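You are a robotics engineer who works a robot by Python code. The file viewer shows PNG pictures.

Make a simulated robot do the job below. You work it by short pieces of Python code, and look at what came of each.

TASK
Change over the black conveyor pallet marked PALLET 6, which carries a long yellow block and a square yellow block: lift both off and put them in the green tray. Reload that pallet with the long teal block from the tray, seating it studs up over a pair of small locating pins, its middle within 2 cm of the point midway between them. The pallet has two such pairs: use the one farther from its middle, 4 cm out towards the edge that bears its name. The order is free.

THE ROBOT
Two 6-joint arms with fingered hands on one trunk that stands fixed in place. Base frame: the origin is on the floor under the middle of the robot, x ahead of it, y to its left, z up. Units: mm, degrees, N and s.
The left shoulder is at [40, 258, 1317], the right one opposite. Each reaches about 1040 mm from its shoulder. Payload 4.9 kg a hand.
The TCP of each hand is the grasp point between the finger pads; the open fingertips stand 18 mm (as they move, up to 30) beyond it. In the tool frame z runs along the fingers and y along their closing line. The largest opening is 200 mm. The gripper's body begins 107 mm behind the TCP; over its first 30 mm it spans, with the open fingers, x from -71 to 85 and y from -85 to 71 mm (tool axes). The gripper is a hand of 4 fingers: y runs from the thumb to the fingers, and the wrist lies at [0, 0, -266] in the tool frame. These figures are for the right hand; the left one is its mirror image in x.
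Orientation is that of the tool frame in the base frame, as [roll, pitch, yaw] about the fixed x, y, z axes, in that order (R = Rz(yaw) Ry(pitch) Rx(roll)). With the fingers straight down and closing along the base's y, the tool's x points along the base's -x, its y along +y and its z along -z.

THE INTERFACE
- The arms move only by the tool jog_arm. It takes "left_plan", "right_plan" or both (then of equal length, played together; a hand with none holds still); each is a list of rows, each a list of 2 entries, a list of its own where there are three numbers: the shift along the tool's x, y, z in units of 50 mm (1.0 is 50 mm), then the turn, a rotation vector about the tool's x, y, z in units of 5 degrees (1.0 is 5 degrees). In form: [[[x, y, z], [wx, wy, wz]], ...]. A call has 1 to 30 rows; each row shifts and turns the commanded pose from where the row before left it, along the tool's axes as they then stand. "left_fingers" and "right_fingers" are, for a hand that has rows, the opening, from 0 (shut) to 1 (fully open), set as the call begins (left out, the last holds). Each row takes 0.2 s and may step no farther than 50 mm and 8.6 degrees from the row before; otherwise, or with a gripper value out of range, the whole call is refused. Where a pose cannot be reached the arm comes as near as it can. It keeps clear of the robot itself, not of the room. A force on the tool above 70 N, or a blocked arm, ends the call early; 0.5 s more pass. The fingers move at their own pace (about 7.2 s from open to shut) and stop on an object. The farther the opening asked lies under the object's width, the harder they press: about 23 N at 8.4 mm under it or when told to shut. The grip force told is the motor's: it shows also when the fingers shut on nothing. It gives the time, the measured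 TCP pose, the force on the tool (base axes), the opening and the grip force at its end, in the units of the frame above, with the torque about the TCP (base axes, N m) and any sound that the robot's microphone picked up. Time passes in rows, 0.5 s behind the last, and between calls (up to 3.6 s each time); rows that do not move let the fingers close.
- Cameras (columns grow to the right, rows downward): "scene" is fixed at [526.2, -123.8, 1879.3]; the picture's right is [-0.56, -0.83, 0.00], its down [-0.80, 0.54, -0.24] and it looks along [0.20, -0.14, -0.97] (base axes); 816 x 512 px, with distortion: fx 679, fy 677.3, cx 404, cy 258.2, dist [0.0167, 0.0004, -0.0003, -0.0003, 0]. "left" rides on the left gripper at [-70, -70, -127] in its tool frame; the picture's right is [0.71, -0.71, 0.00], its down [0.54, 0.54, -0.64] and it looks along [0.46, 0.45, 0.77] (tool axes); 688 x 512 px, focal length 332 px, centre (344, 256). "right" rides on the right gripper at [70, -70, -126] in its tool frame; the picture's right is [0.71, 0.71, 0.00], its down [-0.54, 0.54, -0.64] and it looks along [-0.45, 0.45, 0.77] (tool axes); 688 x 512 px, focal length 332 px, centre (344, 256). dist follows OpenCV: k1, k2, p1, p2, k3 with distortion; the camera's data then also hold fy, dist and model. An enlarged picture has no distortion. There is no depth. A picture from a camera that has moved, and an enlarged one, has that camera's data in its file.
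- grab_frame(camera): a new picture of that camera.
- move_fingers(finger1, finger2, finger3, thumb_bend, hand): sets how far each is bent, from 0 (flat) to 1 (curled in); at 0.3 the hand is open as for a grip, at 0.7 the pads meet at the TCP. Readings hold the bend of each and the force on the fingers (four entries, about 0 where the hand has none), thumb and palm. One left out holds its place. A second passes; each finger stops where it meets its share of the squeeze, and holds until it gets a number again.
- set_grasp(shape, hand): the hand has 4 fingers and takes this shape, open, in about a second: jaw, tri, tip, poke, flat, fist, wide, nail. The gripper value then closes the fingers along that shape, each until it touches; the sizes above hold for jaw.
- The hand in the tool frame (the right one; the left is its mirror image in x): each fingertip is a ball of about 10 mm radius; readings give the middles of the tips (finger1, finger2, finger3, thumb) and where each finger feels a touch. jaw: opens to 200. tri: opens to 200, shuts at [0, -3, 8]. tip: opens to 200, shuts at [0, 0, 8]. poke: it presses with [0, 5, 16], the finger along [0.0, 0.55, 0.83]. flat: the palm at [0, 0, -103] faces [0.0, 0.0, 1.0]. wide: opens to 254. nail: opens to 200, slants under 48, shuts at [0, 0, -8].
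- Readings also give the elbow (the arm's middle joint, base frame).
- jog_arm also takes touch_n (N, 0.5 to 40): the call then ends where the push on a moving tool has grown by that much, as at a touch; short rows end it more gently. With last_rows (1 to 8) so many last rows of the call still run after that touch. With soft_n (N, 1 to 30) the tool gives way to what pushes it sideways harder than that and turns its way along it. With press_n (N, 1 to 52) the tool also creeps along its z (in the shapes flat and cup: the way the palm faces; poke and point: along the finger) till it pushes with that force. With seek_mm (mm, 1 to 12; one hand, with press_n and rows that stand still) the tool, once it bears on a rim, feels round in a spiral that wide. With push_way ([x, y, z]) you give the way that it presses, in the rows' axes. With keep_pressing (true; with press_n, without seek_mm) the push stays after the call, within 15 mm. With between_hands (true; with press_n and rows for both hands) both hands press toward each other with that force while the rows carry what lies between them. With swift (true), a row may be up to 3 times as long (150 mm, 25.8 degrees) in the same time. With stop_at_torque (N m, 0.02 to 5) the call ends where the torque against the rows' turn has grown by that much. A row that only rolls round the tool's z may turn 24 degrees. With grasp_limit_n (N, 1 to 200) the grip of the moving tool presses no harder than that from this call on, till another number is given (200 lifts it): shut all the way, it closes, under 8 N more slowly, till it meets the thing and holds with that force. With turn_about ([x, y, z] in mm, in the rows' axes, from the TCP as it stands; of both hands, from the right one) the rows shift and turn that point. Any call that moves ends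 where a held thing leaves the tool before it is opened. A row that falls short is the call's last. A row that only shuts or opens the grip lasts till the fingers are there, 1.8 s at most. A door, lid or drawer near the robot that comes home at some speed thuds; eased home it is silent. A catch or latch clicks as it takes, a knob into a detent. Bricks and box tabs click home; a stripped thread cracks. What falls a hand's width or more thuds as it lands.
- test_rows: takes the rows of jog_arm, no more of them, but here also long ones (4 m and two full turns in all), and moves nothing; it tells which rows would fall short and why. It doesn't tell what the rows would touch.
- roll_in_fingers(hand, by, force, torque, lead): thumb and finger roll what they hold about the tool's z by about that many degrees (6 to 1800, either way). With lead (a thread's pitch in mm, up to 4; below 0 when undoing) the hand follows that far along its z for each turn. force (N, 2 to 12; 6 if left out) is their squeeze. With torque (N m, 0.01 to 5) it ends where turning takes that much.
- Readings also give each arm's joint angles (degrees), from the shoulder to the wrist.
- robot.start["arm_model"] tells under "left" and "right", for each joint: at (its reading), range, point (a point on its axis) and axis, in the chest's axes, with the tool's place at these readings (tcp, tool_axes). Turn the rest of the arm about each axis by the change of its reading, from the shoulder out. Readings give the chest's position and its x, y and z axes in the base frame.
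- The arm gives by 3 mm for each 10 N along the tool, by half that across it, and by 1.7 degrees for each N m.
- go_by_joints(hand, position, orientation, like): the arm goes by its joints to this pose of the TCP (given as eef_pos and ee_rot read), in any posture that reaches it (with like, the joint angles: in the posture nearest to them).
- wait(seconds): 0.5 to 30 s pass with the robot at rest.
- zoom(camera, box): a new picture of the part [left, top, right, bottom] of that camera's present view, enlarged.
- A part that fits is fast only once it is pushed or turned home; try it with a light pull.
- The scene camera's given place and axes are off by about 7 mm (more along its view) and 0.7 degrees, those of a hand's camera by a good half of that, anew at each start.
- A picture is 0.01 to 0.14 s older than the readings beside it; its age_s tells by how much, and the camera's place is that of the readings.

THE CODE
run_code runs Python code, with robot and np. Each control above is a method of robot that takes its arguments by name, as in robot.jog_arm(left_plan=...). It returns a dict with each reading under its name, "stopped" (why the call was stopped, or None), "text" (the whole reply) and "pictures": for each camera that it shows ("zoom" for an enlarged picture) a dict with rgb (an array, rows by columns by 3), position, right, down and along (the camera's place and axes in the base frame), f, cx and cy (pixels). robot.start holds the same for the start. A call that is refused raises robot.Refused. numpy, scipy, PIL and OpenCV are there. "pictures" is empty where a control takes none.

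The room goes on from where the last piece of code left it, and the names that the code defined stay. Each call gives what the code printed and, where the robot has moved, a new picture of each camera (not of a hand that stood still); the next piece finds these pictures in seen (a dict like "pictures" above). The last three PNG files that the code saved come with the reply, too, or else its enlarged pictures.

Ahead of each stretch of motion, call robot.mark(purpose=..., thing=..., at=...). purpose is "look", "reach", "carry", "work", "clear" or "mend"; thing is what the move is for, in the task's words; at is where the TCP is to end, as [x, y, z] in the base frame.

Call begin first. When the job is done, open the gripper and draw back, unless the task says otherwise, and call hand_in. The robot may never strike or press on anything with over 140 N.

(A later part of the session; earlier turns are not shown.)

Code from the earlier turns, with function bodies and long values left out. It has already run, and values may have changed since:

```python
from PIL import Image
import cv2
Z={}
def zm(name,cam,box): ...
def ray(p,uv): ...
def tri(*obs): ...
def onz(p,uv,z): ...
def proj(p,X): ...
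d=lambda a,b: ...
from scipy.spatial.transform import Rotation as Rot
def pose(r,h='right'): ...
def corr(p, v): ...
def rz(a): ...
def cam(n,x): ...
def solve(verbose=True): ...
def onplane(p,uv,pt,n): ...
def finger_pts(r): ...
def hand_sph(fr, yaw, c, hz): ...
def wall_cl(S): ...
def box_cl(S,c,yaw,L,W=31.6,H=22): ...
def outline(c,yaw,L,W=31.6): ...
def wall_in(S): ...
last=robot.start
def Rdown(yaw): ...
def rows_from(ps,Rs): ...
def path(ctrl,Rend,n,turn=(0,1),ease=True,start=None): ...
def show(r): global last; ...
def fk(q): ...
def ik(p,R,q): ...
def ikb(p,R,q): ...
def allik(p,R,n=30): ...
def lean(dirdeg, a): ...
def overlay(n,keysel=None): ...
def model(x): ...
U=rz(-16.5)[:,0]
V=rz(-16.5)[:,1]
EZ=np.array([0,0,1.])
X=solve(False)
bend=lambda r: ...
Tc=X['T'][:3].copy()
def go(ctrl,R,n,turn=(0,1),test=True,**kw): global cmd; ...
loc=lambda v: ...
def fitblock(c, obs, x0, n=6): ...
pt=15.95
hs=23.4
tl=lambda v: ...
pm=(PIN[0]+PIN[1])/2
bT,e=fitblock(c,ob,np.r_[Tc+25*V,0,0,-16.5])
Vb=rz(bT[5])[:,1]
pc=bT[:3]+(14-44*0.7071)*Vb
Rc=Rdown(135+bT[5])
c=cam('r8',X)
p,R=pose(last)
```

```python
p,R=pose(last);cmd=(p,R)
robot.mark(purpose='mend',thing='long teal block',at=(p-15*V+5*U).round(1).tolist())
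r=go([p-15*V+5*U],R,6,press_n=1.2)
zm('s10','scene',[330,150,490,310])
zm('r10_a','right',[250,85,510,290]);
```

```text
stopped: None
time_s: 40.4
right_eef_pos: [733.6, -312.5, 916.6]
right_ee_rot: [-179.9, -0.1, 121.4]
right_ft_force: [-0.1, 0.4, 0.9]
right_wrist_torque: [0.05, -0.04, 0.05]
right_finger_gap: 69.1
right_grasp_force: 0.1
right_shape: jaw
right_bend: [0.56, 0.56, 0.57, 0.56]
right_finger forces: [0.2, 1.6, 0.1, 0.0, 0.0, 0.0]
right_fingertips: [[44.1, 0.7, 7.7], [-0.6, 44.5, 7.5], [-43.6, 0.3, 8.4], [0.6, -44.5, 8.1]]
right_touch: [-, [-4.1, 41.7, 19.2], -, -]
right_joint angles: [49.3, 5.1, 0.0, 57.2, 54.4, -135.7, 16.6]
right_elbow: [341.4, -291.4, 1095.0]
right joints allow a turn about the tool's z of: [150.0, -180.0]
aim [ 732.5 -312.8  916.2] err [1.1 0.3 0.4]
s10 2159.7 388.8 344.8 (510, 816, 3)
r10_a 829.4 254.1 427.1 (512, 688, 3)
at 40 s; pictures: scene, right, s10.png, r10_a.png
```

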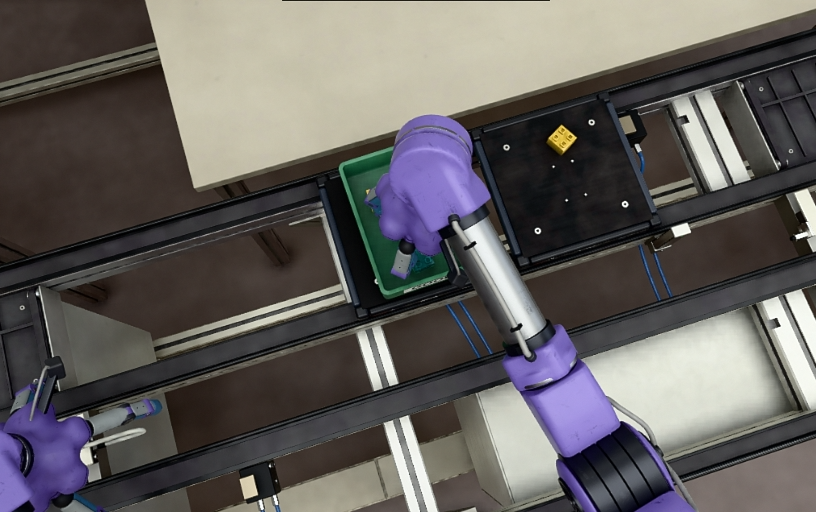

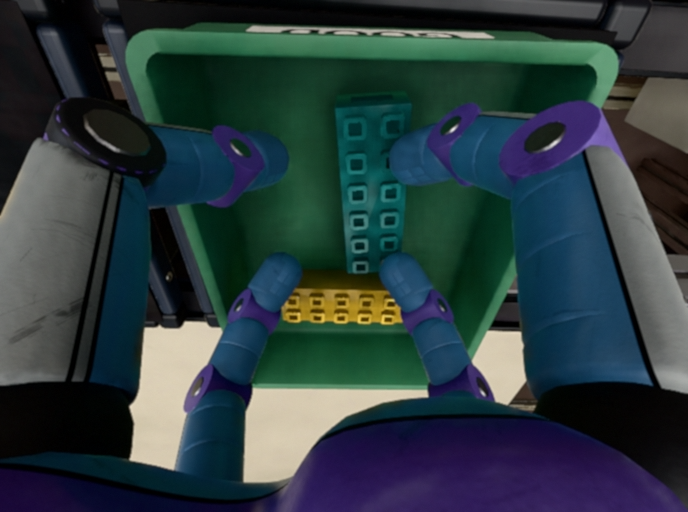

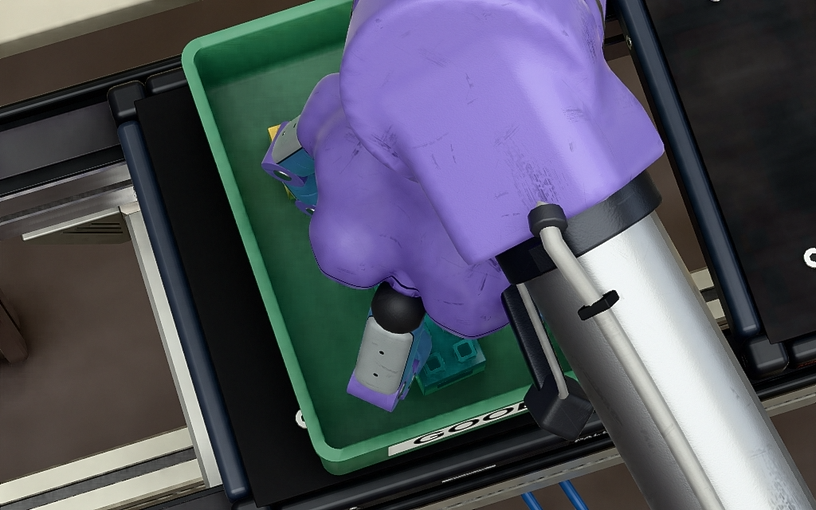

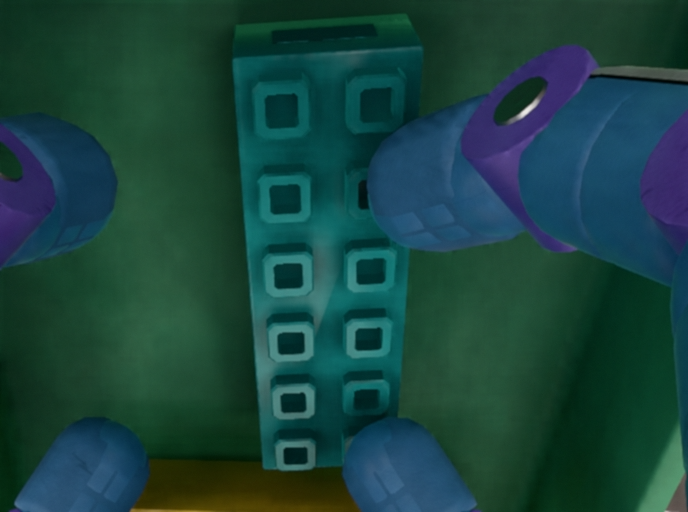

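```python
c=cam('r10_a',X)
ob=[(((i-2.5)*pt,-pt/2,hs),uv) for i,uv in enumerate([(281,111),(285,199),(288,275),(291,342),(293,402),(295,456)])]+[(((i-2.5)*pt,pt/2,hs),uv) for i,uv in [(0,(375,105)),(2,(371,271)),(3,(368,338)),(4,(366,398))]]
ob+=[((-47.7,-15.8,18.9),(233,58)),((-47.7,15.8,18.9),(423,45)),((47.7,-15.8,18.9),(263,468)),((-47.7,-15.8,0),(236,25)),((-47.7,15.8,0),(407,14))]
bT,e=fitblock(c,ob,np.r_[Tc,0,0,-16.5]);print('teal',loc(bT[:3]),bT[3:],e)
Z['r10']=seen['right'];c=cam('r10',X);print('yellow near top edge',[loc(onz(c,uv,892.3)) for uv in[(300,288),(380,290)]])
assert e<2 and abs(loc(bT[:3])[1])<8
p,R=pose(last);cmd=(np.r_[cmd[0][:2],p[2]-0.4],cmd[1])
pT=bT[:3].copy();pT[2]=873.3+22.5;RT=Rdown(135+bT[5])
robot.mark(purpose='reach',thing='long teal block',at=pT.round(1).tolist())
a=cmd[0]+8*EZ;b=pT.copy();b[2]=a[2]
_,pp,_=path([a,b,pT+15*EZ,pT],RT,12,start=cmd);print(np.array([loc(v) for v in pp]))
r=go([a,b,pT+15*EZ,pT],RT,13,turn=(0.1,0.6),right_fingers=0.36,touch_n=4)
```

```text
teal [ -5.2   6.1 872.6] [  0.6   0.8 -10.1] 0.49
yellow near top edge [array([ 57.6, -33.6, 892.3]), array([ 57. ,  16.7, 892.3])]
[[ -4.5 -12.3 916.2]
 [ -4.5 -12.3 917. ]
 [ -4.6 -11.8 919.4]
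 [ -4.6  -9.6 922.5]
 [ -4.8  -4.9 924.1]
 [ -5.    0.9 923.8]
 [ -5.2   5.7 920.1]
 [ -5.2   6.1 913.8]
 [ -5.2   6.1 908. ]
 [ -5.2   6.1 902.9]
 [ -5.2   6.1 899.1]
 [ -5.2   6.1 896.6]
 [ -5.2   6.1 895.8]]
stopped: None
time_s: 43.3
right_eef_pos: [737.1, -294.4, 895.6]
right_ee_rot: [-179.9, -0.1, 124.9]
right_ft_force: [-0.4, 0.9, -0.2]
right_wrist_torque: [0.02, 0.01, -0.02]
right_finger_gap: 72.2
right_grasp_force: 0.1
right_shape: jaw
right_bend: [0.56, 0.56, 0.56, 0.56]
right_finger forces: [0.1, 0.0, 0.0, 0.0, 0.0, 0.1]
right_fingertips: [[46.0, 0.2, 7.8], [-0.7, 46.2, 7.7], [-44.9, -0.5, 8.0], [-0.1, -45.7, 8.1]]
right_joint angles: [49.3, 3.3, 0.0, 54.5, 49.9, -130.9, 10.7]
right_elbow: [344.7, -276.8, 1096.1]
right joints allow a turn about the tool's z of: [160.0, -180.0]
aim [ 737.1 -294.9  895.8] err [-0.   0.5 -0.2]
at 43 s; pictures: scene, right
```

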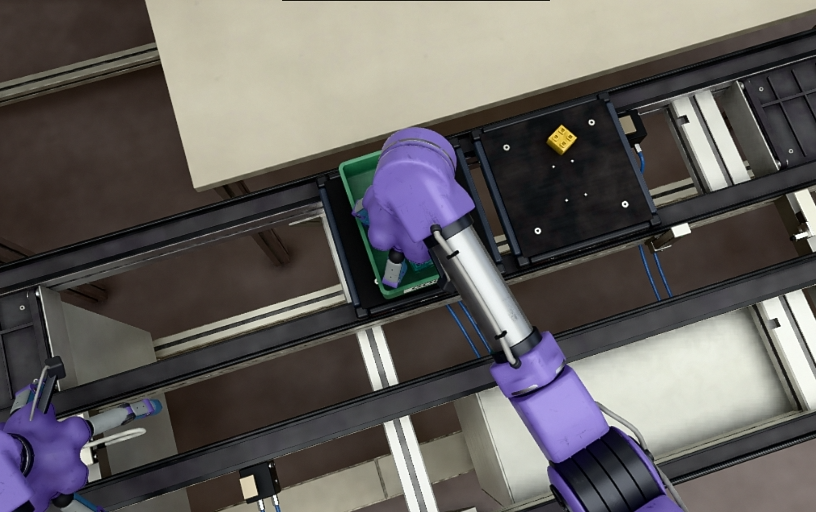

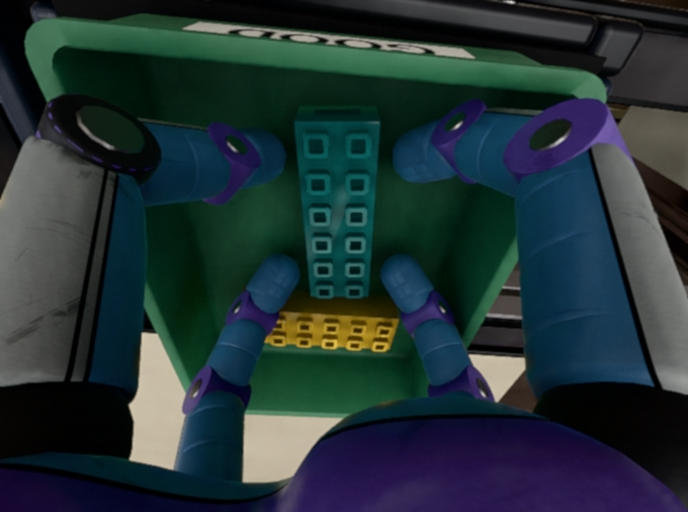

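```python
still=lambda n:[[[0,0,0],[0,0,0]]]*n
r=robot.jog_arm(right_plan=still(5),right_fingers=0.21,grasp_limit_n=8);show(r)
zm('r11_a','right',[200,100,480,310]);
```

```text
stopped: None
time_s: 45.0
right_eef_pos: [737.0, -294.4, 895.7]
right_ee_rot: [-179.9, -0.1, 125.1]
right_ft_force: [-0.2, 0.1, -0.2]
right_mean force: [-0.16, -0.13, 0.46]
right_wrist_torque: [0.0, -0.05, -0.02]
right_finger_gap: 47.9
right_grasp_force: 8.3
right_shape: jaw
right_bend: [0.62, 0.62, 0.62, 0.61]
right_finger forces: [5.6, 7.9, 7.3, 0.1, 6.0, 0.1]
right_fingertips: [[31.0, 1.3, 5.9], [2.8, 30.0, 7.3], [-30.1, -2.6, 7.3], [0.1, -30.8, 6.9]]
right_touch: [[27.3, -3.9, 6.6], [-1.7, 24.5, 6.8], [-25.4, 2.6, 6.6], [4.8, -26.5, 6.7]]
right_joint angles: [49.3, 3.3, 0.0, 54.5, 49.9, -130.9, 10.7]
right_elbow: [344.7, -276.8, 1096.1]
right joints allow a turn about the tool's z of: [160.0, -180.0]
r11_a 809.6 353.8 380.3 (512, 688, 3)
at 45 s; pictures: scene, right, r11_a.png
```

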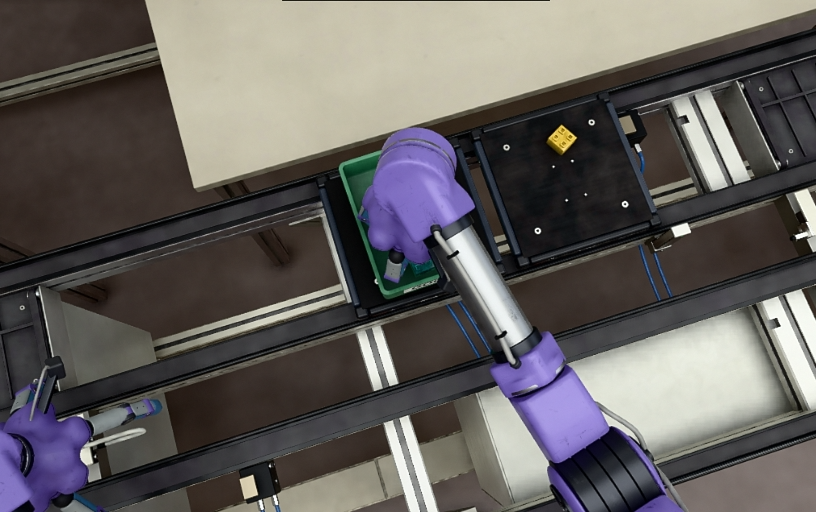

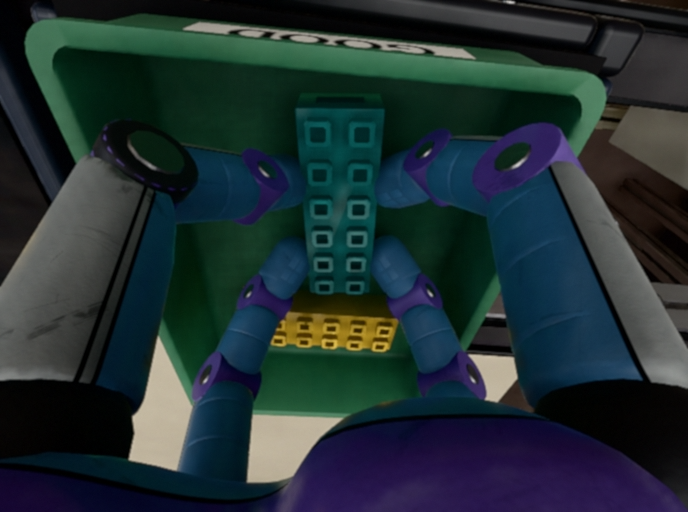

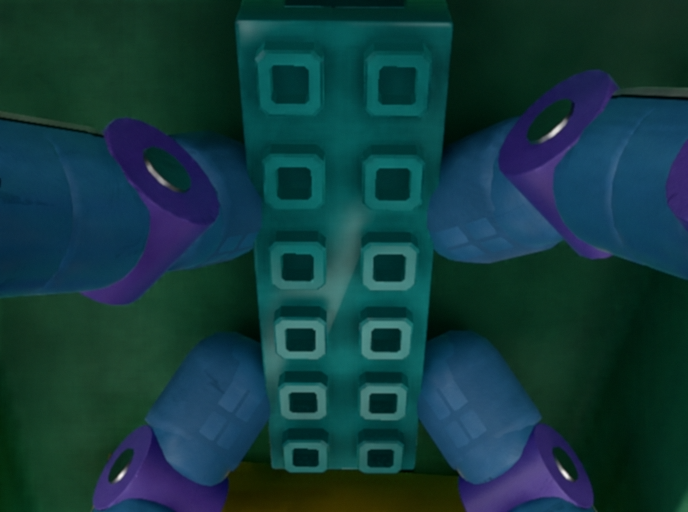

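```python
c=cam('r11_a',X)
ob=[(((i-2.5)*pt,-pt/2,hs),uv) for i,uv in enumerate([(290,85),(294,184),(298,267),(301,340),(303,403),(305,458)])]+[(((i-2.5)*pt,pt/2,hs),uv) for i,uv in enumerate([(398,86),(393,185),(389,268),(386,341),(383,404),(380,459)])]
ob+=[((-47.7,-15.8,18.9),(235,20)),((-47.7,15.8,18.9),(453,22)),((47.7,-15.8,18.9),(272,468)),((47.7,15.8,18.9),(415,470))]
bH,e=fitblock(c,ob,bT);p,R=pose(last);print('teal rel tcp',bH[:3]-p,bH[3:],e)
hp=R.T@(bH[:3]-p);hR=R.T@Rot.from_euler('xyz',bH[3:],degrees=True).as_matrix()
seat=np.r_[pm[:2],860.4];Rseat=rz(73.5)
RP=Rseat@hR.T;pP=seat-RP@hp;print(pP,Rot.from_matrix(RP).as_euler('xyz',degrees=True))
assert e<2
robot.mark(purpose='carry',thing='long teal block',at=pP.round(1).tolist())
a=cmd[0].copy();a[2]=940;a2=cmd[0].copy();a2[2]=975;b=pP.copy();b[2]=965
ctrl=[a,a2,(a2+b)/2+6*EZ,b,pP+16*EZ]
_,pp,_=path(ctrl,RP,20,start=cmd);print(np.array([loc(v) for v in pp]))
r=go(ctrl,RP,24,turn=(0.25,0.97))
zm('r12_a','right',[200,100,480,310]);overlay('r12_a',('L','sc','pin'));
```

```text
teal rel tcp [ -5.6   1.6 -20.9] [  0.4   1.1 -10.6] 0.43
[ 656.4 -546.4  881.4] [ 179.6    0.9 -150.8]
[[  -5.2    6.1  895.8]
 [  -5.2    6.1  898.1]
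 [  -5.2    6.1  905. ]
 [  -5.2    6.1  916.4]
 [  -5.2    6.1  931.8]
 [  -5.2    6.1  951.1]
 [  -5.5   -4.1  968.7]
 [  -6.   -28.7  974. ]
 [  -6.6  -56.   975.5]
 [  -7.3  -84.8  975.5]
 [  -7.9 -114.3  974.9]
 [  -8.6 -143.8  973.7]
 [  -9.3 -172.6  972. ]
 [  -9.9 -199.8  969.6]
 [ -10.4 -223.9  962.4]
 [ -10.8 -241.8  949. ]
 [ -11.1 -251.8  932.7]
 [ -11.2 -256.1  917.8]
 [ -11.2 -257.6  906.6]
 [ -11.2 -257.9  899.7]
 [ -11.2 -257.9  897.4]]
stopped: None
time_s: 50.3
right_eef_pos: [656.6, -545.1, 896.9]
right_ee_rot: [179.7, 0.8, -151.1]
right_ft_force: [0.5, 0.5, -0.7]
right_wrist_torque: [-0.05, -0.01, 0.01]
right_finger_gap: 47.9
right_grasp_force: 8.5
right_shape: jaw
right_bend: [0.61, 0.62, 0.62, 0.6]
right_finger forces: [8.1, 9.4, 8.3, 0.0, 9.2, 0.0]
right_fingertips: [[32.1, 1.1, 6.9], [2.8, 30.0, 7.3], [-30.6, -2.0, 6.7], [-0.1, -31.5, 7.0]]
right_touch: [[26.5, -4.4, 7.1], [-1.4, 25.4, 6.5], [-24.5, 2.9, 7.6], [5.2, -26.4, 6.9]]
right_joint angles: [40.5, 29.4, 0.0, 61.4, 71.4, -131.3, -84.9]
right_elbow: [276.6, -439.8, 1093.2]
right joints allow a turn about the tool's z of: [250.0, -80.0]
aim [ 656.4 -546.4  897.4] err [ 0.2  1.3 -0.5]
r12_a 809.6 353.8 380.3 (512, 688, 3)
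r12_a {'L_fl': [290.5, 420.6], 'Lb_fl': [295.2, 369.4], 'sc_nl': [472.8, 447.1], 'L_nl': [423.9, 421.8], 'Lb_nl': [419.4, 370.6], 'pin_l': [94.4, 272.9], 'pin_r': [61.9, 136.5]}
at 50 s; pictures: scene, right, r12_a.png
```

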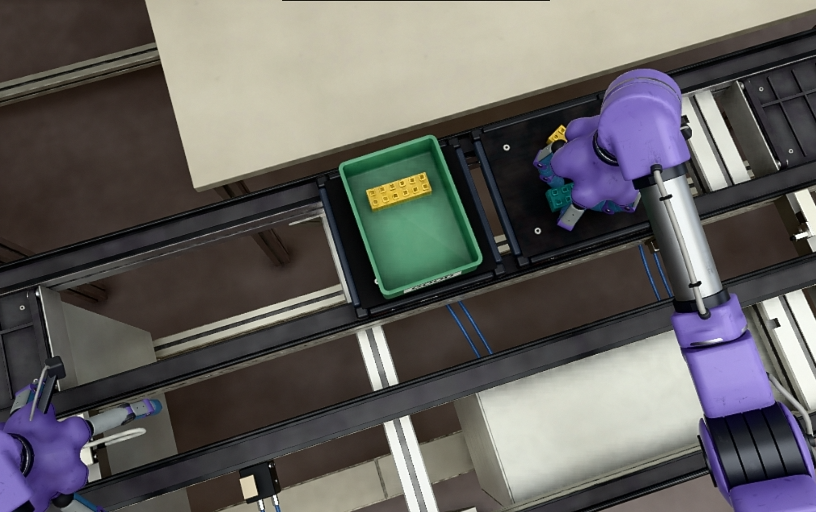

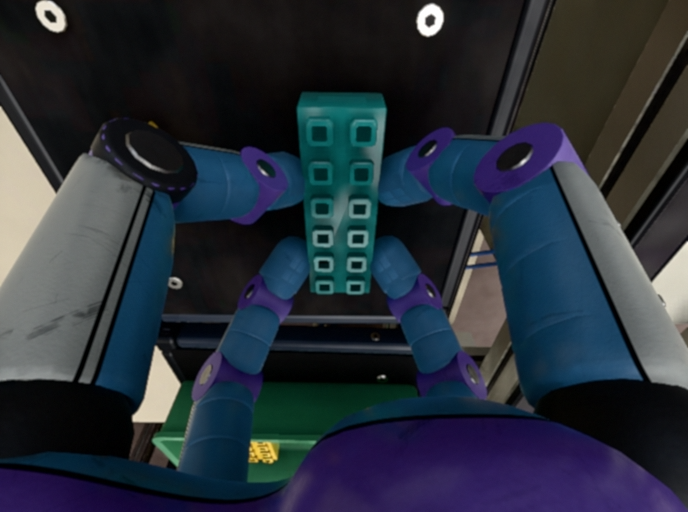

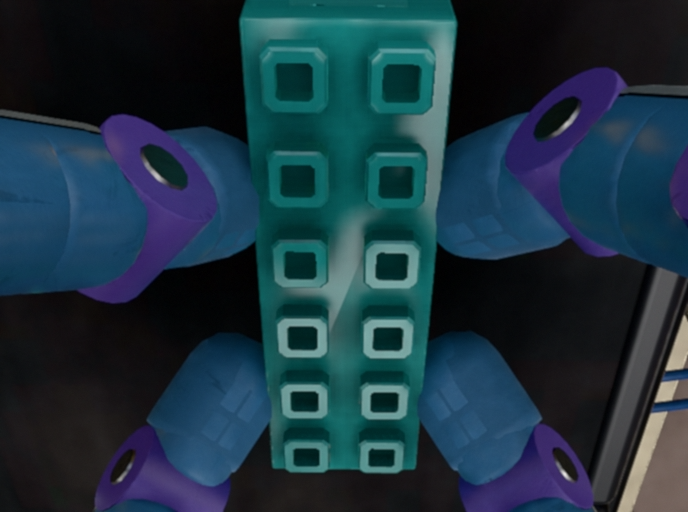

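```python
c=cam('r12_a',X)
ob=[(((i-2.5)*pt,-pt/2,hs),uv) for i,uv in enumerate([(294,82),(298,181),(301,265),(303,338),(305,402),(306,458)])]+[(((i-2.5)*pt,pt/2,hs),uv) for i,uv in enumerate([(402,83),(396,182),(392,266),(388,339),(384,402),(381,458)])]
ob+=[((-47.7,-15.8,18.9),(240,18)),((-47.7,15.8,18.9),(457,20)),((47.7,-15.8,18.9),(273,468)),((47.7,15.8,18.9),(416,469))]
bH,e=fitblock(c,ob,np.r_[seat+16*EZ,0,0,73.5]);print('teal',bH,e,'minus seat',bH[:3]-seat)
Z['r12']=seen['right'];c=cam('r12',X);M=model(X)
g=Z['r12']['rgb'].astype(float).min(2)
for k in['sc_fr','sc_nr']:
    u,v=proj(c,M[k]).round().astype(int);y0=max(v-22,0);m=cv2.morphologyEx((g[y0:v+22,u-22:u+22]>150).astype(np.uint8),cv2.MORPH_CLOSE,np.ones((3,3)))
    from scipy.ndimage import binary_fill_holes,center_of_mass
    hole=binary_fill_holes(m)&~m.astype(bool);cy,cx=center_of_mass(hole);uv=(cx+u-22+.5,cy+y0+.5)
    print(k,uv,onz(c,uv,M[k][2])-M[k])
print('sc_fl',onz(c,(175,283),M['sc_fl'][2])-M['sc_fl'])
zm('s12','scene',[500,160,620,235]);cs=cam('s12',X)
Rb=Rot.from_euler('xyz',bH[3:],degrees=True).as_matrix()
print([proj(cs,bH[:3]+Rb@np.array(q)) for q in[(47.7,-15.8,18.9),(47.7,15.8,18.9),(47.7,15.8,0),(47.7,-15.8,0)]])
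```

```text
teal [ 657.2 -551.8  874.7   -0.7   -0.5   73.1] 0.51 minus seat [ 2.7 -0.3 14.3]
sc_fr (np.float64(50.42307692307692), np.float64(16.628205128205128)) [1.8 0.7 0. ]
sc_nr (np.float64(430.2386363636364), np.float64(20.681818181818183)) [1.  0.9 0. ]
sc_fl [1.3 1.3 0. ]
s12 4609.0 -649.9 667.5 (510, 816, 3)
[array([322.9, 198.1]), array([370.4, 326.5]), array([350.9, 351.1]), array([304.3, 224.9])]
at 50 s; pictures: s12.png
```

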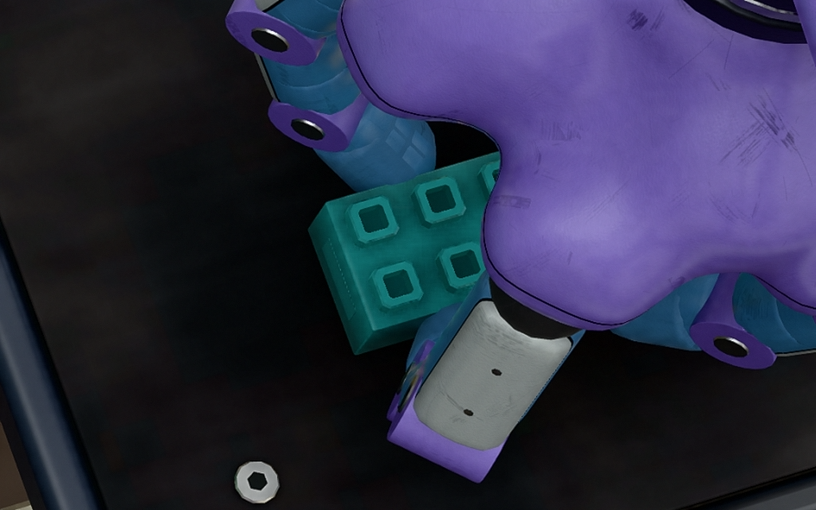

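```python
z_h=pose(last)[0][2]
tgt=cmd[0]+[-1.4,0.8,-16.0];RP2=rz(0.4)@RP
robot.mark(purpose='carry',thing='long teal block',at=tgt.round(1).tolist())
r=go([tgt+12*EZ,tgt],RP2,8,turn=(0,0.5),touch_n=4)
print('sank',z_h-pose(last)[0][2])
zm('r13_a','right',[200,80,480,310]);zm('s13','scene',[500,160,620,235]);overlay('s13','L');
```

```text
stopped: None
time_s: 52.0
right_eef_pos: [655.9, -544.9, 881.0]
right_ee_rot: [179.8, 0.9, -150.6]
right_ft_force: [-0.2, -0.4, 1.7]
right_wrist_torque: [0.03, 0.0, 0.0]
right_finger_gap: 47.9
right_grasp_force: 7.6
right_shape: jaw
right_bend: [0.62, 0.62, 0.62, 0.6]
right_finger forces: [8.4, 9.2, 8.7, 0.1, 9.6, 0.0]
right_fingertips: [[32.1, 1.1, 6.9], [1.7, 30.1, 6.6], [-30.6, -2.0, 6.7], [-0.1, -31.5, 7.0]]
right_touch: [[26.5, -4.4, 7.4], [-2.0, 24.8, 7.6], [-25.5, 3.2, 7.4], [5.3, -25.9, 6.8]]
right_joint angles: [39.7, 29.1, 0.0, 60.6, 69.6, -128.6, -87.3]
right_elbow: [270.3, -437.7, 1088.6]
right joints allow a turn about the tool's z of: [260.0, -80.0]
aim [ 655.  -545.6  881.4] err [ 0.9  0.7 -0.4]
sank 15.899999999999977
r13_a 739.2 352.9 391.8 (512, 688, 3)
s13 4609.0 -649.9 667.5 (510, 816, 3)
s13 {'L_fl': [312.9, 231.8], 'Lb_fl': [295.9, 258.2], 'L_fr': [701.3, 114.7], 'Lb_fr': [677.7, 142.9], 'L_nr': [751.7, 239.2], 'Lb_nr': [727.1, 265.4], 'L_nl': [361.1, 358.0], 'Lb_nl': [343.1, 382.3]}
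at 52 s; pictures: scene, right, r13_a.png, s13.png
```

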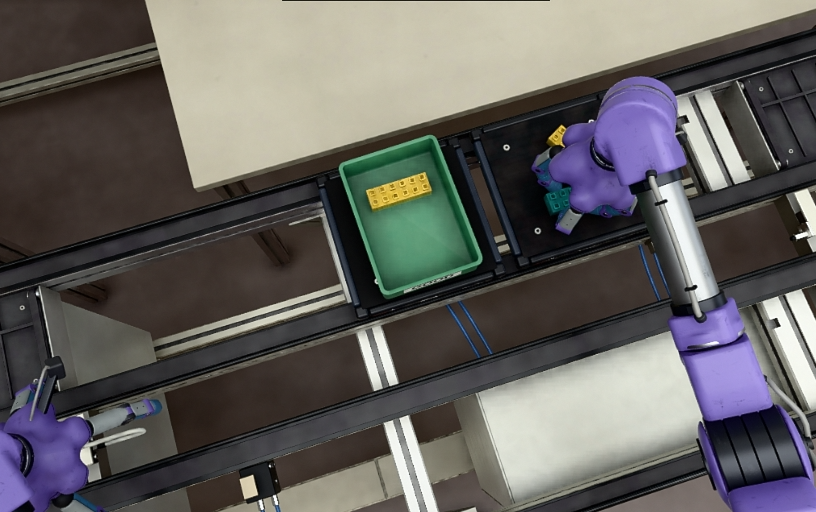

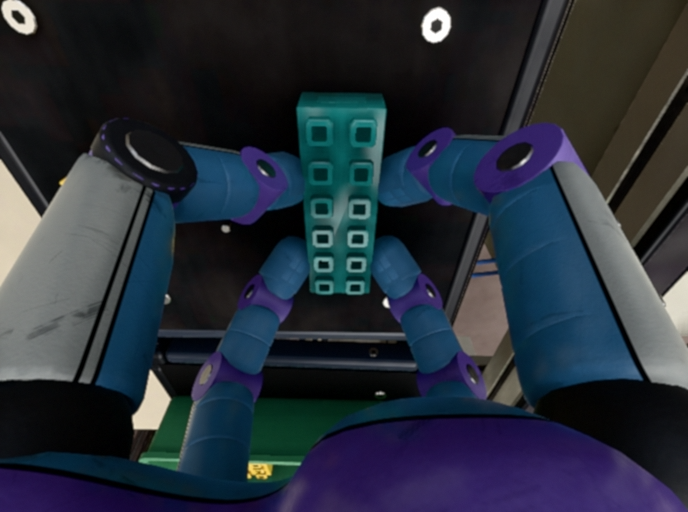

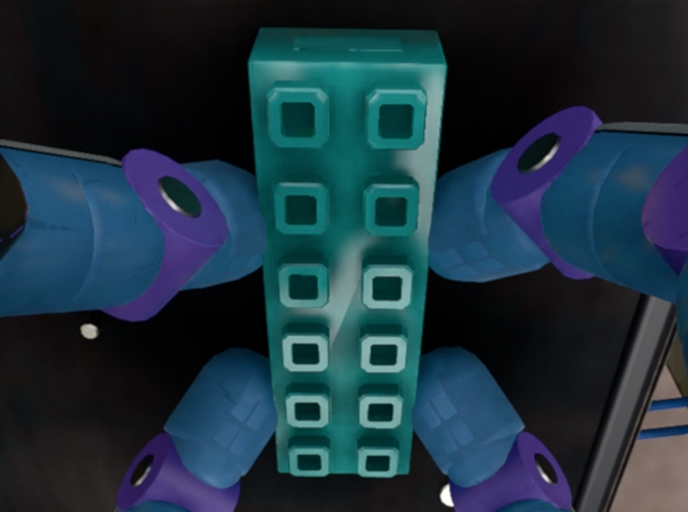

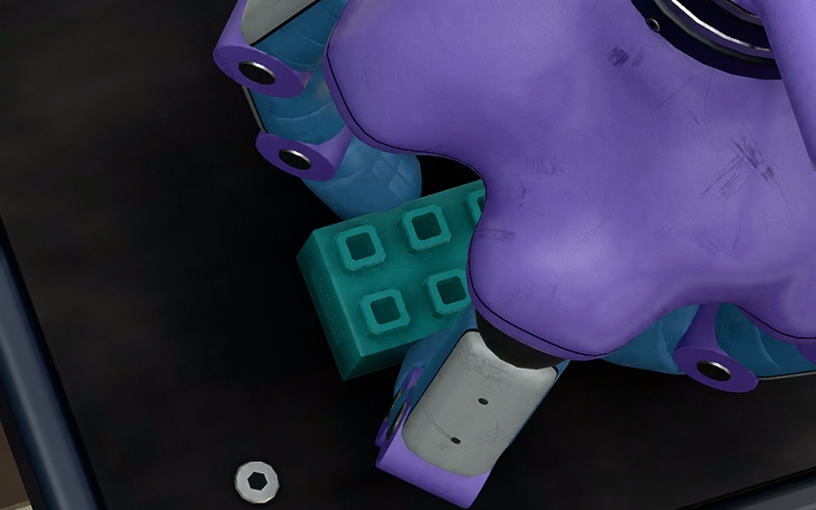

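```python
Sc=np.r_[X['S'][:2],860.4]
RS=lean(-25,5.5)@Rdown(180+X['S'][2])
pS=Sc+15.3*EZ-RS@np.array([0,0,8.])
print(pS,ikb(pS,RS,np.array(last['right_joint angles'])))
a=cmd[0]+28*EZ;a2=cmd[0]+44*EZ;b=pS+42*EZ
rows,pp,RR=path([a,a2,b,pS+27*EZ],RS,11,turn=(0.35,1),start=cmd)
rows2,_,_=path([pS],RS,4,start=(pp[-1],RR[-1]))
t=robot.test_rows(right_plan=rows+rows2)['text'];print(t)
assert 'would fall short' not in t
robot.mark(purpose='clear',thing='long teal block',at=a.round(1).tolist())
r=robot.jog_arm(right_plan=still(3),right_fingers=0.34);show(r)
assert r['right_finger_gap']>62 and max(r['right_finger forces'])<1.5
robot.mark(purpose='reach',thing='square yellow block',at=pS.round(1).tolist())
r=go([a,a2,b,pS+27*EZ],RS,11,turn=(0.35,1),test=False)
zm('r14_a','right',[240,110,440,270]);overlay('r14_a',('S','pin'));
```

```text
[ 743.1 -587.9  883.7] (array([ 63.9,  25. ,  -0. ,  21.5,  40.7, -98.6, -95.2]), np.float64(5.3565113337182225e-12))
every row is in reach
right fingertips at the last pose, as now bent (base frame): [[713.0, -593.0, 873.0], [736.0, -559.0, 874.0], [774.0, -583.0, 878.0], [751.0, -619.0, 877.0]]
stopped: None
time_s: 53.7
right_eef_pos: [655.5, -544.7, 880.2]
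right_ee_rot: [179.8, 0.8, -150.6]
right_ft_force: [0.3, 1.3, -0.3]
right_mean force: [0.08, 0.04, 1.88]
right_wrist_torque: [-0.03, 0.0, -0.02]
right_finger_gap: 65.7
right_grasp_force: 0.1
right_shape: jaw
right_bend: [0.6, 0.6, 0.6, 0.57]
right_finger forces: [0.1, 0.1, 0.0, 0.0, 0.0, 0.0]
right_fingertips: [[37.3, -0.1, 6.5], [0.5, 36.3, 6.3], [-35.8, -0.9, 5.5], [-0.6, -38.6, 6.1]]
right_joint angles: [39.6, 29.0, 0.0, 60.5, 69.4, -128.4, -87.4]
right_elbow: [271.5, -438.6, 1085.1]
right joints allow a turn about the tool's z of: [260.0, -80.0]
stopped: None
time_s: 56.5
right_eef_pos: [745.5, -587.9, 909.7]
right_ee_rot: [-176.9, 4.2, -167.7]
right_ft_force: [0.3, -0.1, 0.9]
right_wrist_torque: [0.03, 0.01, -0.02]
right_finger_gap: 68.6
right_grasp_force: 0.1
right_shape: jaw
right_bend: [0.56, 0.56, 0.56, 0.56]
right_finger forces: [0.1, 0.1, 0.0, 0.1, 0.0, 0.0]
right_fingertips: [[44.2, 0.0, 7.2], [0.0, 44.5, 7.9], [-43.2, -0.6, 7.7], [0.3, -44.3, 8.1]]
right_joint angles: [63.7, 25.3, 0.0, 25.5, 43.4, -104.0, -92.3]
right_elbow: [353.2, -414.9, 1196.6]
right joints allow a turn about the tool's z of: [260.0, -80.0]
aim [ 743.1 -587.9  910.7] err [ 2.4 -0.  -1. ]
r14_a 1062.6 356.8 467.2 (512, 688, 3)
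r14_a {'S_fl': [367.3, 387.0], 'Sb_fl': [375.3, 328.4], 'S_fr': [232.9, 270.4], 'Sb_fr': [251.5, 216.4], 'S_nr': [369.3, 145.8], 'Sb_nr': [378.5, 97.0], 'S_nl': [505.9, 282.9], 'Sb_nl': [504.0, 227.1], 'pin_l': [610.5, 318.1], 'pin_r': [583.9, 153.1]}
at 57 s; pictures: scene, right, r14_a.png
```

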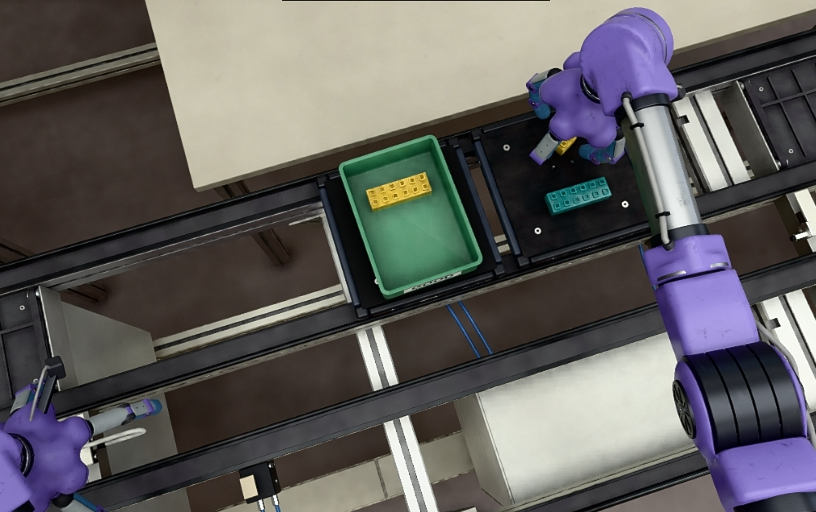

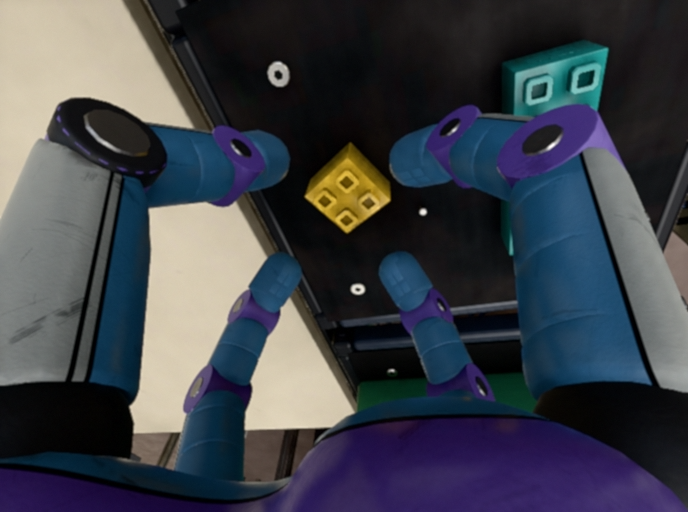

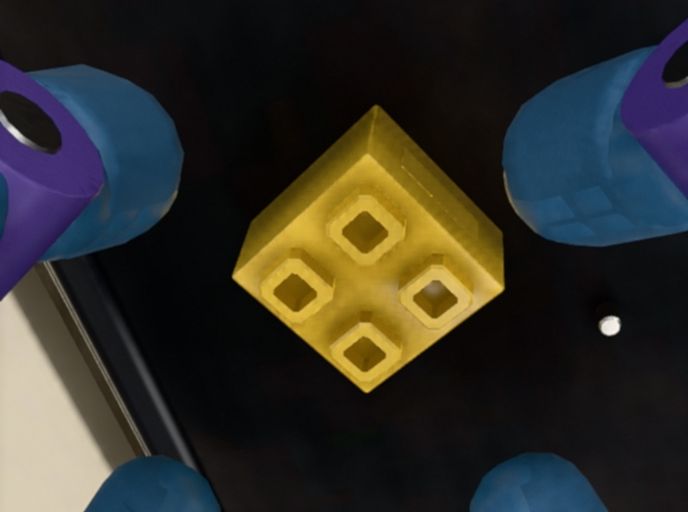

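```python
c=cam('r14_a',X)
Sm=np.mean([onz(c,uv,860.4+18.9) for uv in[(366,393),(232,276),(369,153),(505,289)]],0);print(Sm,Sc)
tgt=pS+np.r_[0.5*(Sm-Sc)[:2],0]+[-1.0,0,0]
robot.mark(purpose='reach',thing='square yellow block',at=tgt.round(1).tolist())
r=go([tgt],RS,7,right_fingers=0.23,touch_n=3)
zm('r15_a','right',[240,130,440,290]);
```

```text
[ 744.4 -587.4  879.3] [ 743.8 -588.2  860.4]
stopped: None
time_s: 58.3
right_eef_pos: [742.6, -587.8, 884.1]
right_ee_rot: [-176.9, 4.3, -167.6]
right_ft_force: [-1.0, 0.1, 0.8]
right_wrist_torque: [-0.01, 0.03, -0.01]
right_finger_gap: 45.9
right_grasp_force: 0.0
right_shape: jaw
right_bend: [0.61, 0.61, 0.61, 0.61]
right_finger forces: [0.9, 0.1, 0.1, 0.1, 0.0, 0.1]
right_fingertips: [[31.5, 0.0, 8.1], [-0.3, 32.2, 9.1], [-32.2, 0.2, 8.2], [0.4, -33.5, 8.1]]
right_touch: [[29.9, 6.2, 18.9], -, -, -]
right_joint angles: [63.8, 25.0, 0.0, 21.5, 40.9, -98.8, -95.2]
right_elbow: [357.5, -411.3, 1198.9]
right joints allow a turn about the tool's z of: [260.0, -70.0]
aim [ 742.4 -587.5  883.7] err [ 0.2 -0.3  0.4]
r15_a 1062.6 356.8 403.2 (512, 688, 3)
at 58 s; pictures: scene, right, r15_a.png
```

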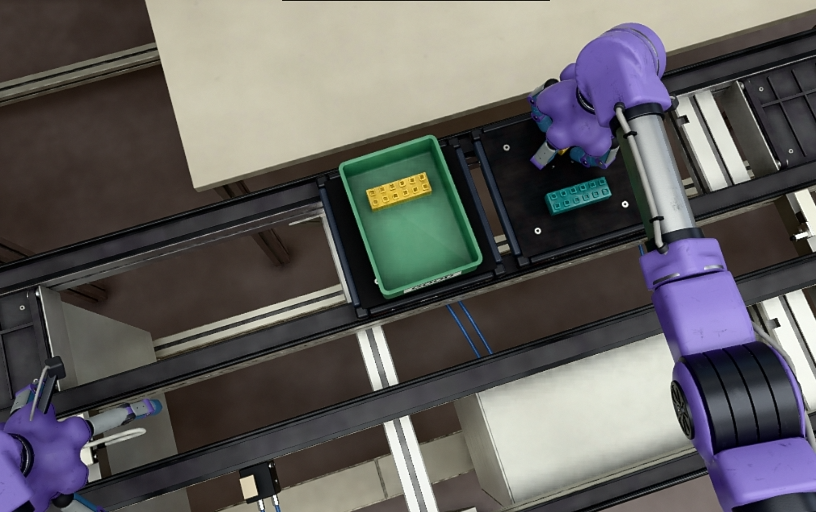

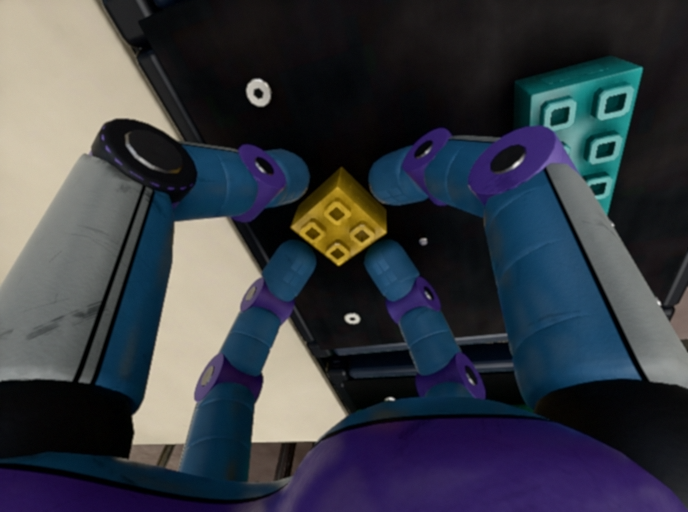

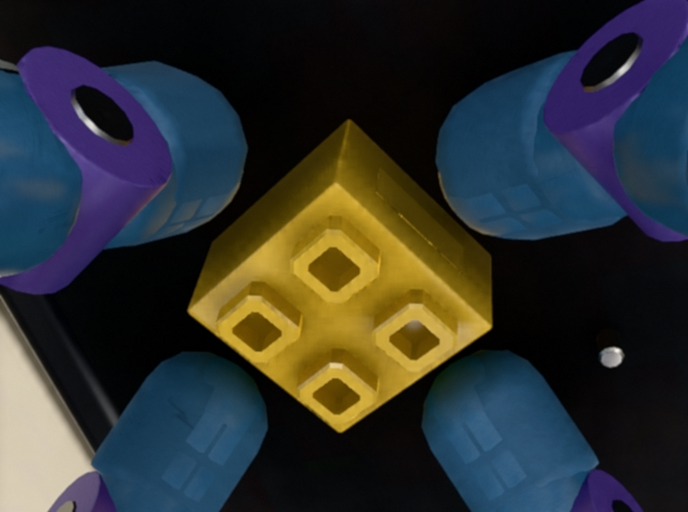

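```python
r=robot.jog_arm(right_plan=still(4),right_fingers=0.11,grasp_limit_n=8);show(r)
zm('r16_a','right',[240,130,440,290]);
```

```text
stopped: None
time_s: 59.6
right_eef_pos: [742.6, -587.9, 883.6]
right_ee_rot: [-176.9, 4.3, -167.6]
right_ft_force: [0.3, 0.2, -0.1]
right_mean force: [-0.3, 0.09, 0.48]
right_wrist_torque: [0.0, -0.03, 0.04]
right_finger_gap: 29.7
right_grasp_force: 8.1
right_shape: jaw
right_bend: [0.65, 0.65, 0.65, 0.64]
right_finger forces: [6.0, 6.8, 6.1, 0.0, 6.6, 0.0]
right_fingertips: [[23.4, -0.3, 6.2], [0.5, 23.0, 7.6], [-23.0, 0.2, 6.9], [0.0, -23.0, 8.1]]
right_touch: [[15.9, 0.2, 7.8], [0.2, 16.2, 7.7], [-16.5, 0.7, 6.8], [-0.4, -16.0, 7.2]]
right_joint angles: [63.7, 25.0, 0.0, 21.5, 40.9, -98.7, -95.2]
right_elbow: [357.5, -411.3, 1198.9]
right joints allow a turn about the tool's z of: [260.0, -70.0]
r16_a 1062.6 356.8 403.2 (512, 688, 3)
at 60 s; pictures: scene, right, r16_a.png
```

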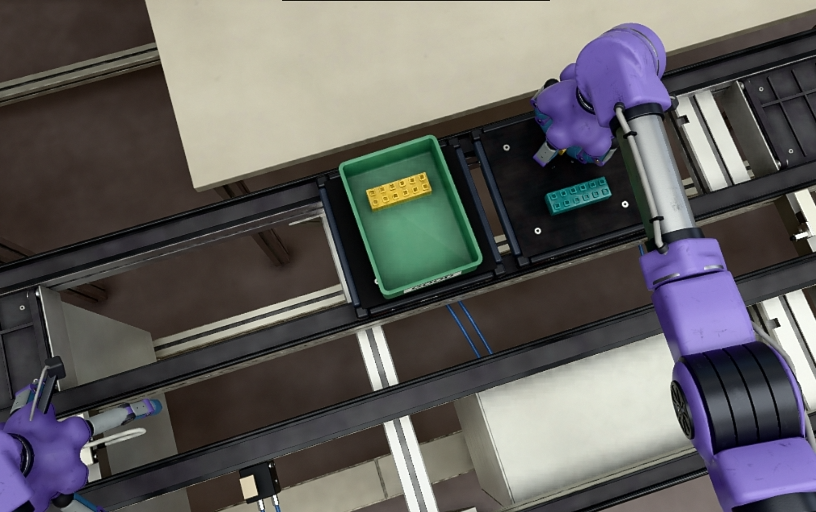

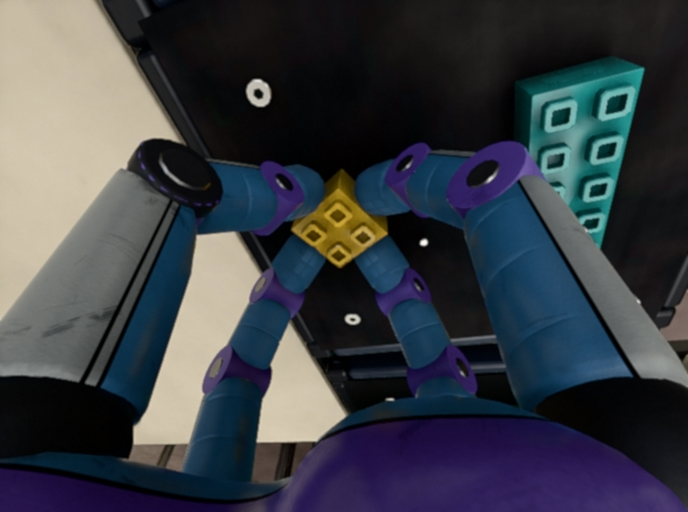

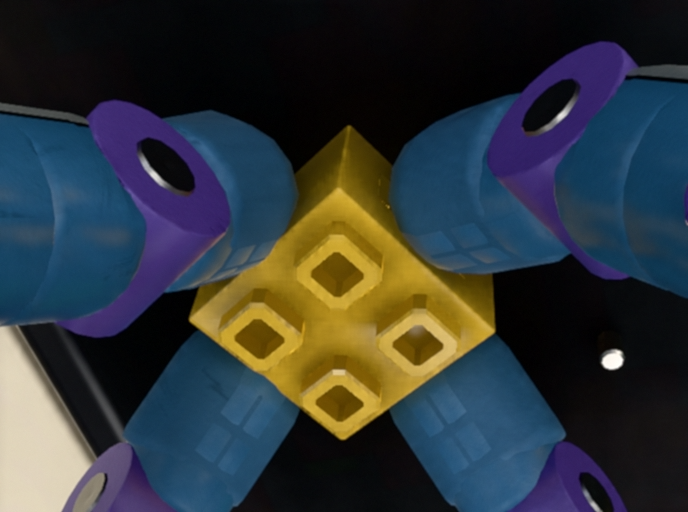

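```python
c=cam('r16_a',X)
ob=[((-pt/2,-pt/2,hs),(337,274)),((pt/2,-pt/2,hs),(259,339)),((-pt/2,pt/2,hs),(418,344)),((pt/2,pt/2,hs),(340,404)),((-15.8,-15.8,18.9),(341,188)),((15.8,-15.8,18.9),(189,320)),((-15.8,15.8,18.9),(496,331)),((15.8,15.8,18.9),(343,441)),((-15.8,-15.8,0),(350,124))]
bS,e=fitblock(c,ob,np.r_[Sc,0,0,12]);p,R=pose(last);print(bS,e)
hp=R.T@(bS[:3]-p);hR=R.T@Rot.from_euler('xyz',bS[3:],degrees=True).as_matrix()
RQ=lean(-20,3)@Rdown(197);print('block tilt there',Rot.from_matrix(RQ@hR).as_euler('xyz',degrees=True))
pQ=Tc-8*U;pQ[2]=873.0;pQ=pQ-RQ@hp;print(pQ)
robot.mark(purpose='carry',thing='square yellow block',at=pQ.round(1).tolist())
a=cmd[0].copy();a[2]=968;b=pQ.copy();b[2]=972
ctrl=[a,(a+b)/2+4*EZ,b,pQ+40*EZ,pQ+12*EZ]
_,pp,_=path(ctrl,RQ,18,start=cmd);print(np.array([loc(v) for v in pp]))
r=go(ctrl,RQ,19,turn=(0.3,0.8))
```

```text
[ 744.6 -587.8  860.5    0.2   -2.2   12.4] 0.98
block tilt there [ 1.5 -0.3 17.1]
[ 731.7 -300.6  896.2]
[[  82.9 -272.9  883.7]
 [  82.9 -272.8  886.7]
 [  82.8 -272.5  895.6]
 [  82.2 -270.9  910.1]
 [  80.6 -266.   929.2]
 [  76.5 -254.   949.9]
 [  69.1 -232.   965.5]
 [  59.3 -202.9  971.1]
 [  48.7 -171.4  972.2]
 [  37.7 -138.8  973. ]
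 [  26.7 -106.2  973.2]
 [  16.   -74.6  973.1]
 [   6.   -45.   972. ]
 [  -2.9  -18.5  967.9]
 [  -8.8   -0.9  954.5]
 [  -8.8   -0.8  934.7]
 [  -8.8   -0.8  920.1]
 [  -8.8   -0.8  911.2]
 [  -8.8   -0.8  908.2]]
stopped: None
time_s: 63.9
right_eef_pos: [733.0, -300.3, 906.7]
right_ee_rot: [-178.6, 2.3, -162.9]
right_ft_force: [0.7, -0.1, 0.6]
right_wrist_torque: [-0.02, -0.03, -0.05]
right_finger_gap: 30.5
right_grasp_force: 7.9
right_shape: jaw
right_bend: [0.65, 0.65, 0.65, 0.64]
right_finger forces: [6.0, 6.7, 5.8, 0.0, 6.8, 0.0]
right_fingertips: [[23.4, -0.3, 6.2], [0.5, 23.0, 7.6], [-23.0, 0.2, 6.9], [0.4, -22.4, 7.4]]
right_touch: [[16.2, -0.2, 8.6], [-0.8, 15.9, 7.3], [-16.2, 0.2, 6.9], [-0.4, -15.6, 7.3]]
right_joint angles: [46.4, 3.7, 0.0, 61.2, 50.9, -132.7, -60.3]
right_elbow: [333.9, -281.7, 1083.6]
right joints allow a turn about the tool's z of: [230.0, -110.0]
aim [ 731.7 -300.6  908.2] err [ 1.3  0.3 -1.5]
at 64 s; pictures: scene, right
```

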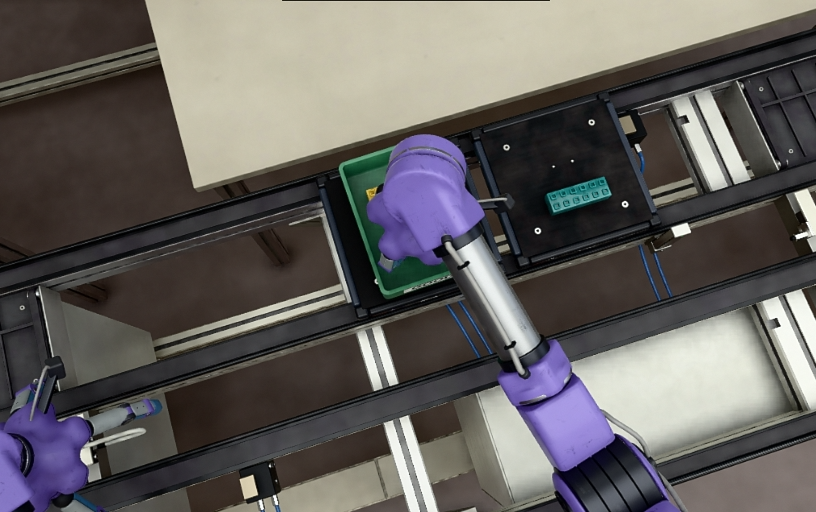

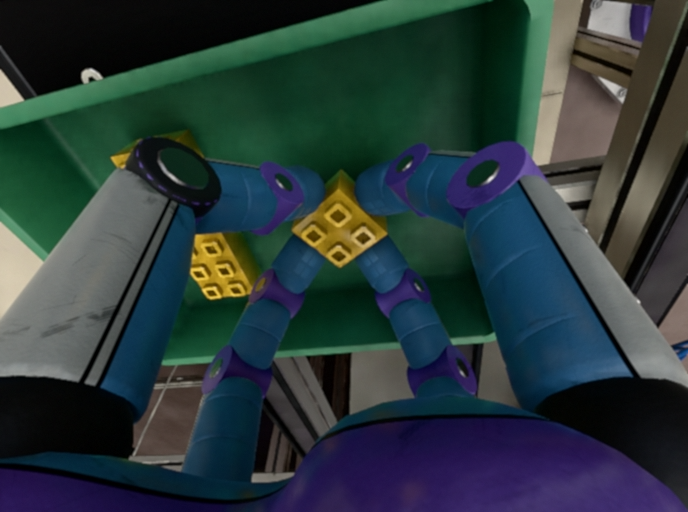

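```python
r=go([pQ+0.4*EZ],RQ,5,touch_n=2,test=False)
p,R=pose(last)
robot.mark(purpose='clear',thing='square yellow block',at=[640,-330,1020])
r=robot.jog_arm(right_plan=still(3),right_fingers=0.25);show(r)
```

```text
stopped: None
time_s: 65.3
right_eef_pos: [733.4, -299.7, 897.3]
right_ee_rot: [-178.6, 2.3, -162.8]
right_ft_force: [-0.1, 0.1, 0.0]
right_wrist_torque: [0.02, -0.02, -0.02]
right_finger_gap: 30.6
right_grasp_force: 7.9
right_shape: jaw
right_bend: [0.65, 0.65, 0.65, 0.64]
right_finger forces: [6.8, 6.5, 5.8, 0.0, 7.1, 0.0]
right_fingertips: [[23.4, -0.3, 6.2], [0.5, 23.0, 7.6], [-24.1, -0.9, 7.5], [0.4, -22.4, 7.4]]
right_touch: [[15.5, 0.3, 8.3], [0.2, 16.2, 8.0], [-16.4, -0.8, 6.7], [-0.1, -15.6, 7.3]]
right_joint angles: [45.8, 3.8, 0.0, 60.7, 49.7, -130.7, -61.7]
right_elbow: [331.3, -282.9, 1079.9]
right joints allow a turn about the tool's z of: [230.0, -110.0]
aim [ 731.7 -300.6  896.6] err [1.7 0.9 0.7]
stopped: None
time_s: 66.7
right_eef_pos: [733.4, -299.8, 897.3]
right_ee_rot: [-178.6, 2.3, -162.8]
right_ft_force: [0.9, -0.5, 0.1]
right_mean force: [-0.1, 0.22, -0.1]
right_wrist_torque: [0.02, -0.01, 0.01]
right_finger_gap: 50.2
right_grasp_force: 0.1
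right_shape: jaw
right_bend: [0.6, 0.6, 0.6, 0.6]
right_finger forces: [0.0, 0.0, 0.0, 0.0, 0.0, 0.1]
right_fingertips: [[34.3, 0.0, 8.3], [0.0, 34.8, 8.5], [-35.4, 0.4, 7.4], [0.3, -33.7, 7.6]]
right_joint angles: [45.8, 3.8, 0.0, 60.7, 49.7, -130.7, -61.7]
right_elbow: [331.3, -282.9, 1079.9]
right joints allow a turn about the tool's z of: [230.0, -110.0]
at 67 s; pictures: scene, right
```

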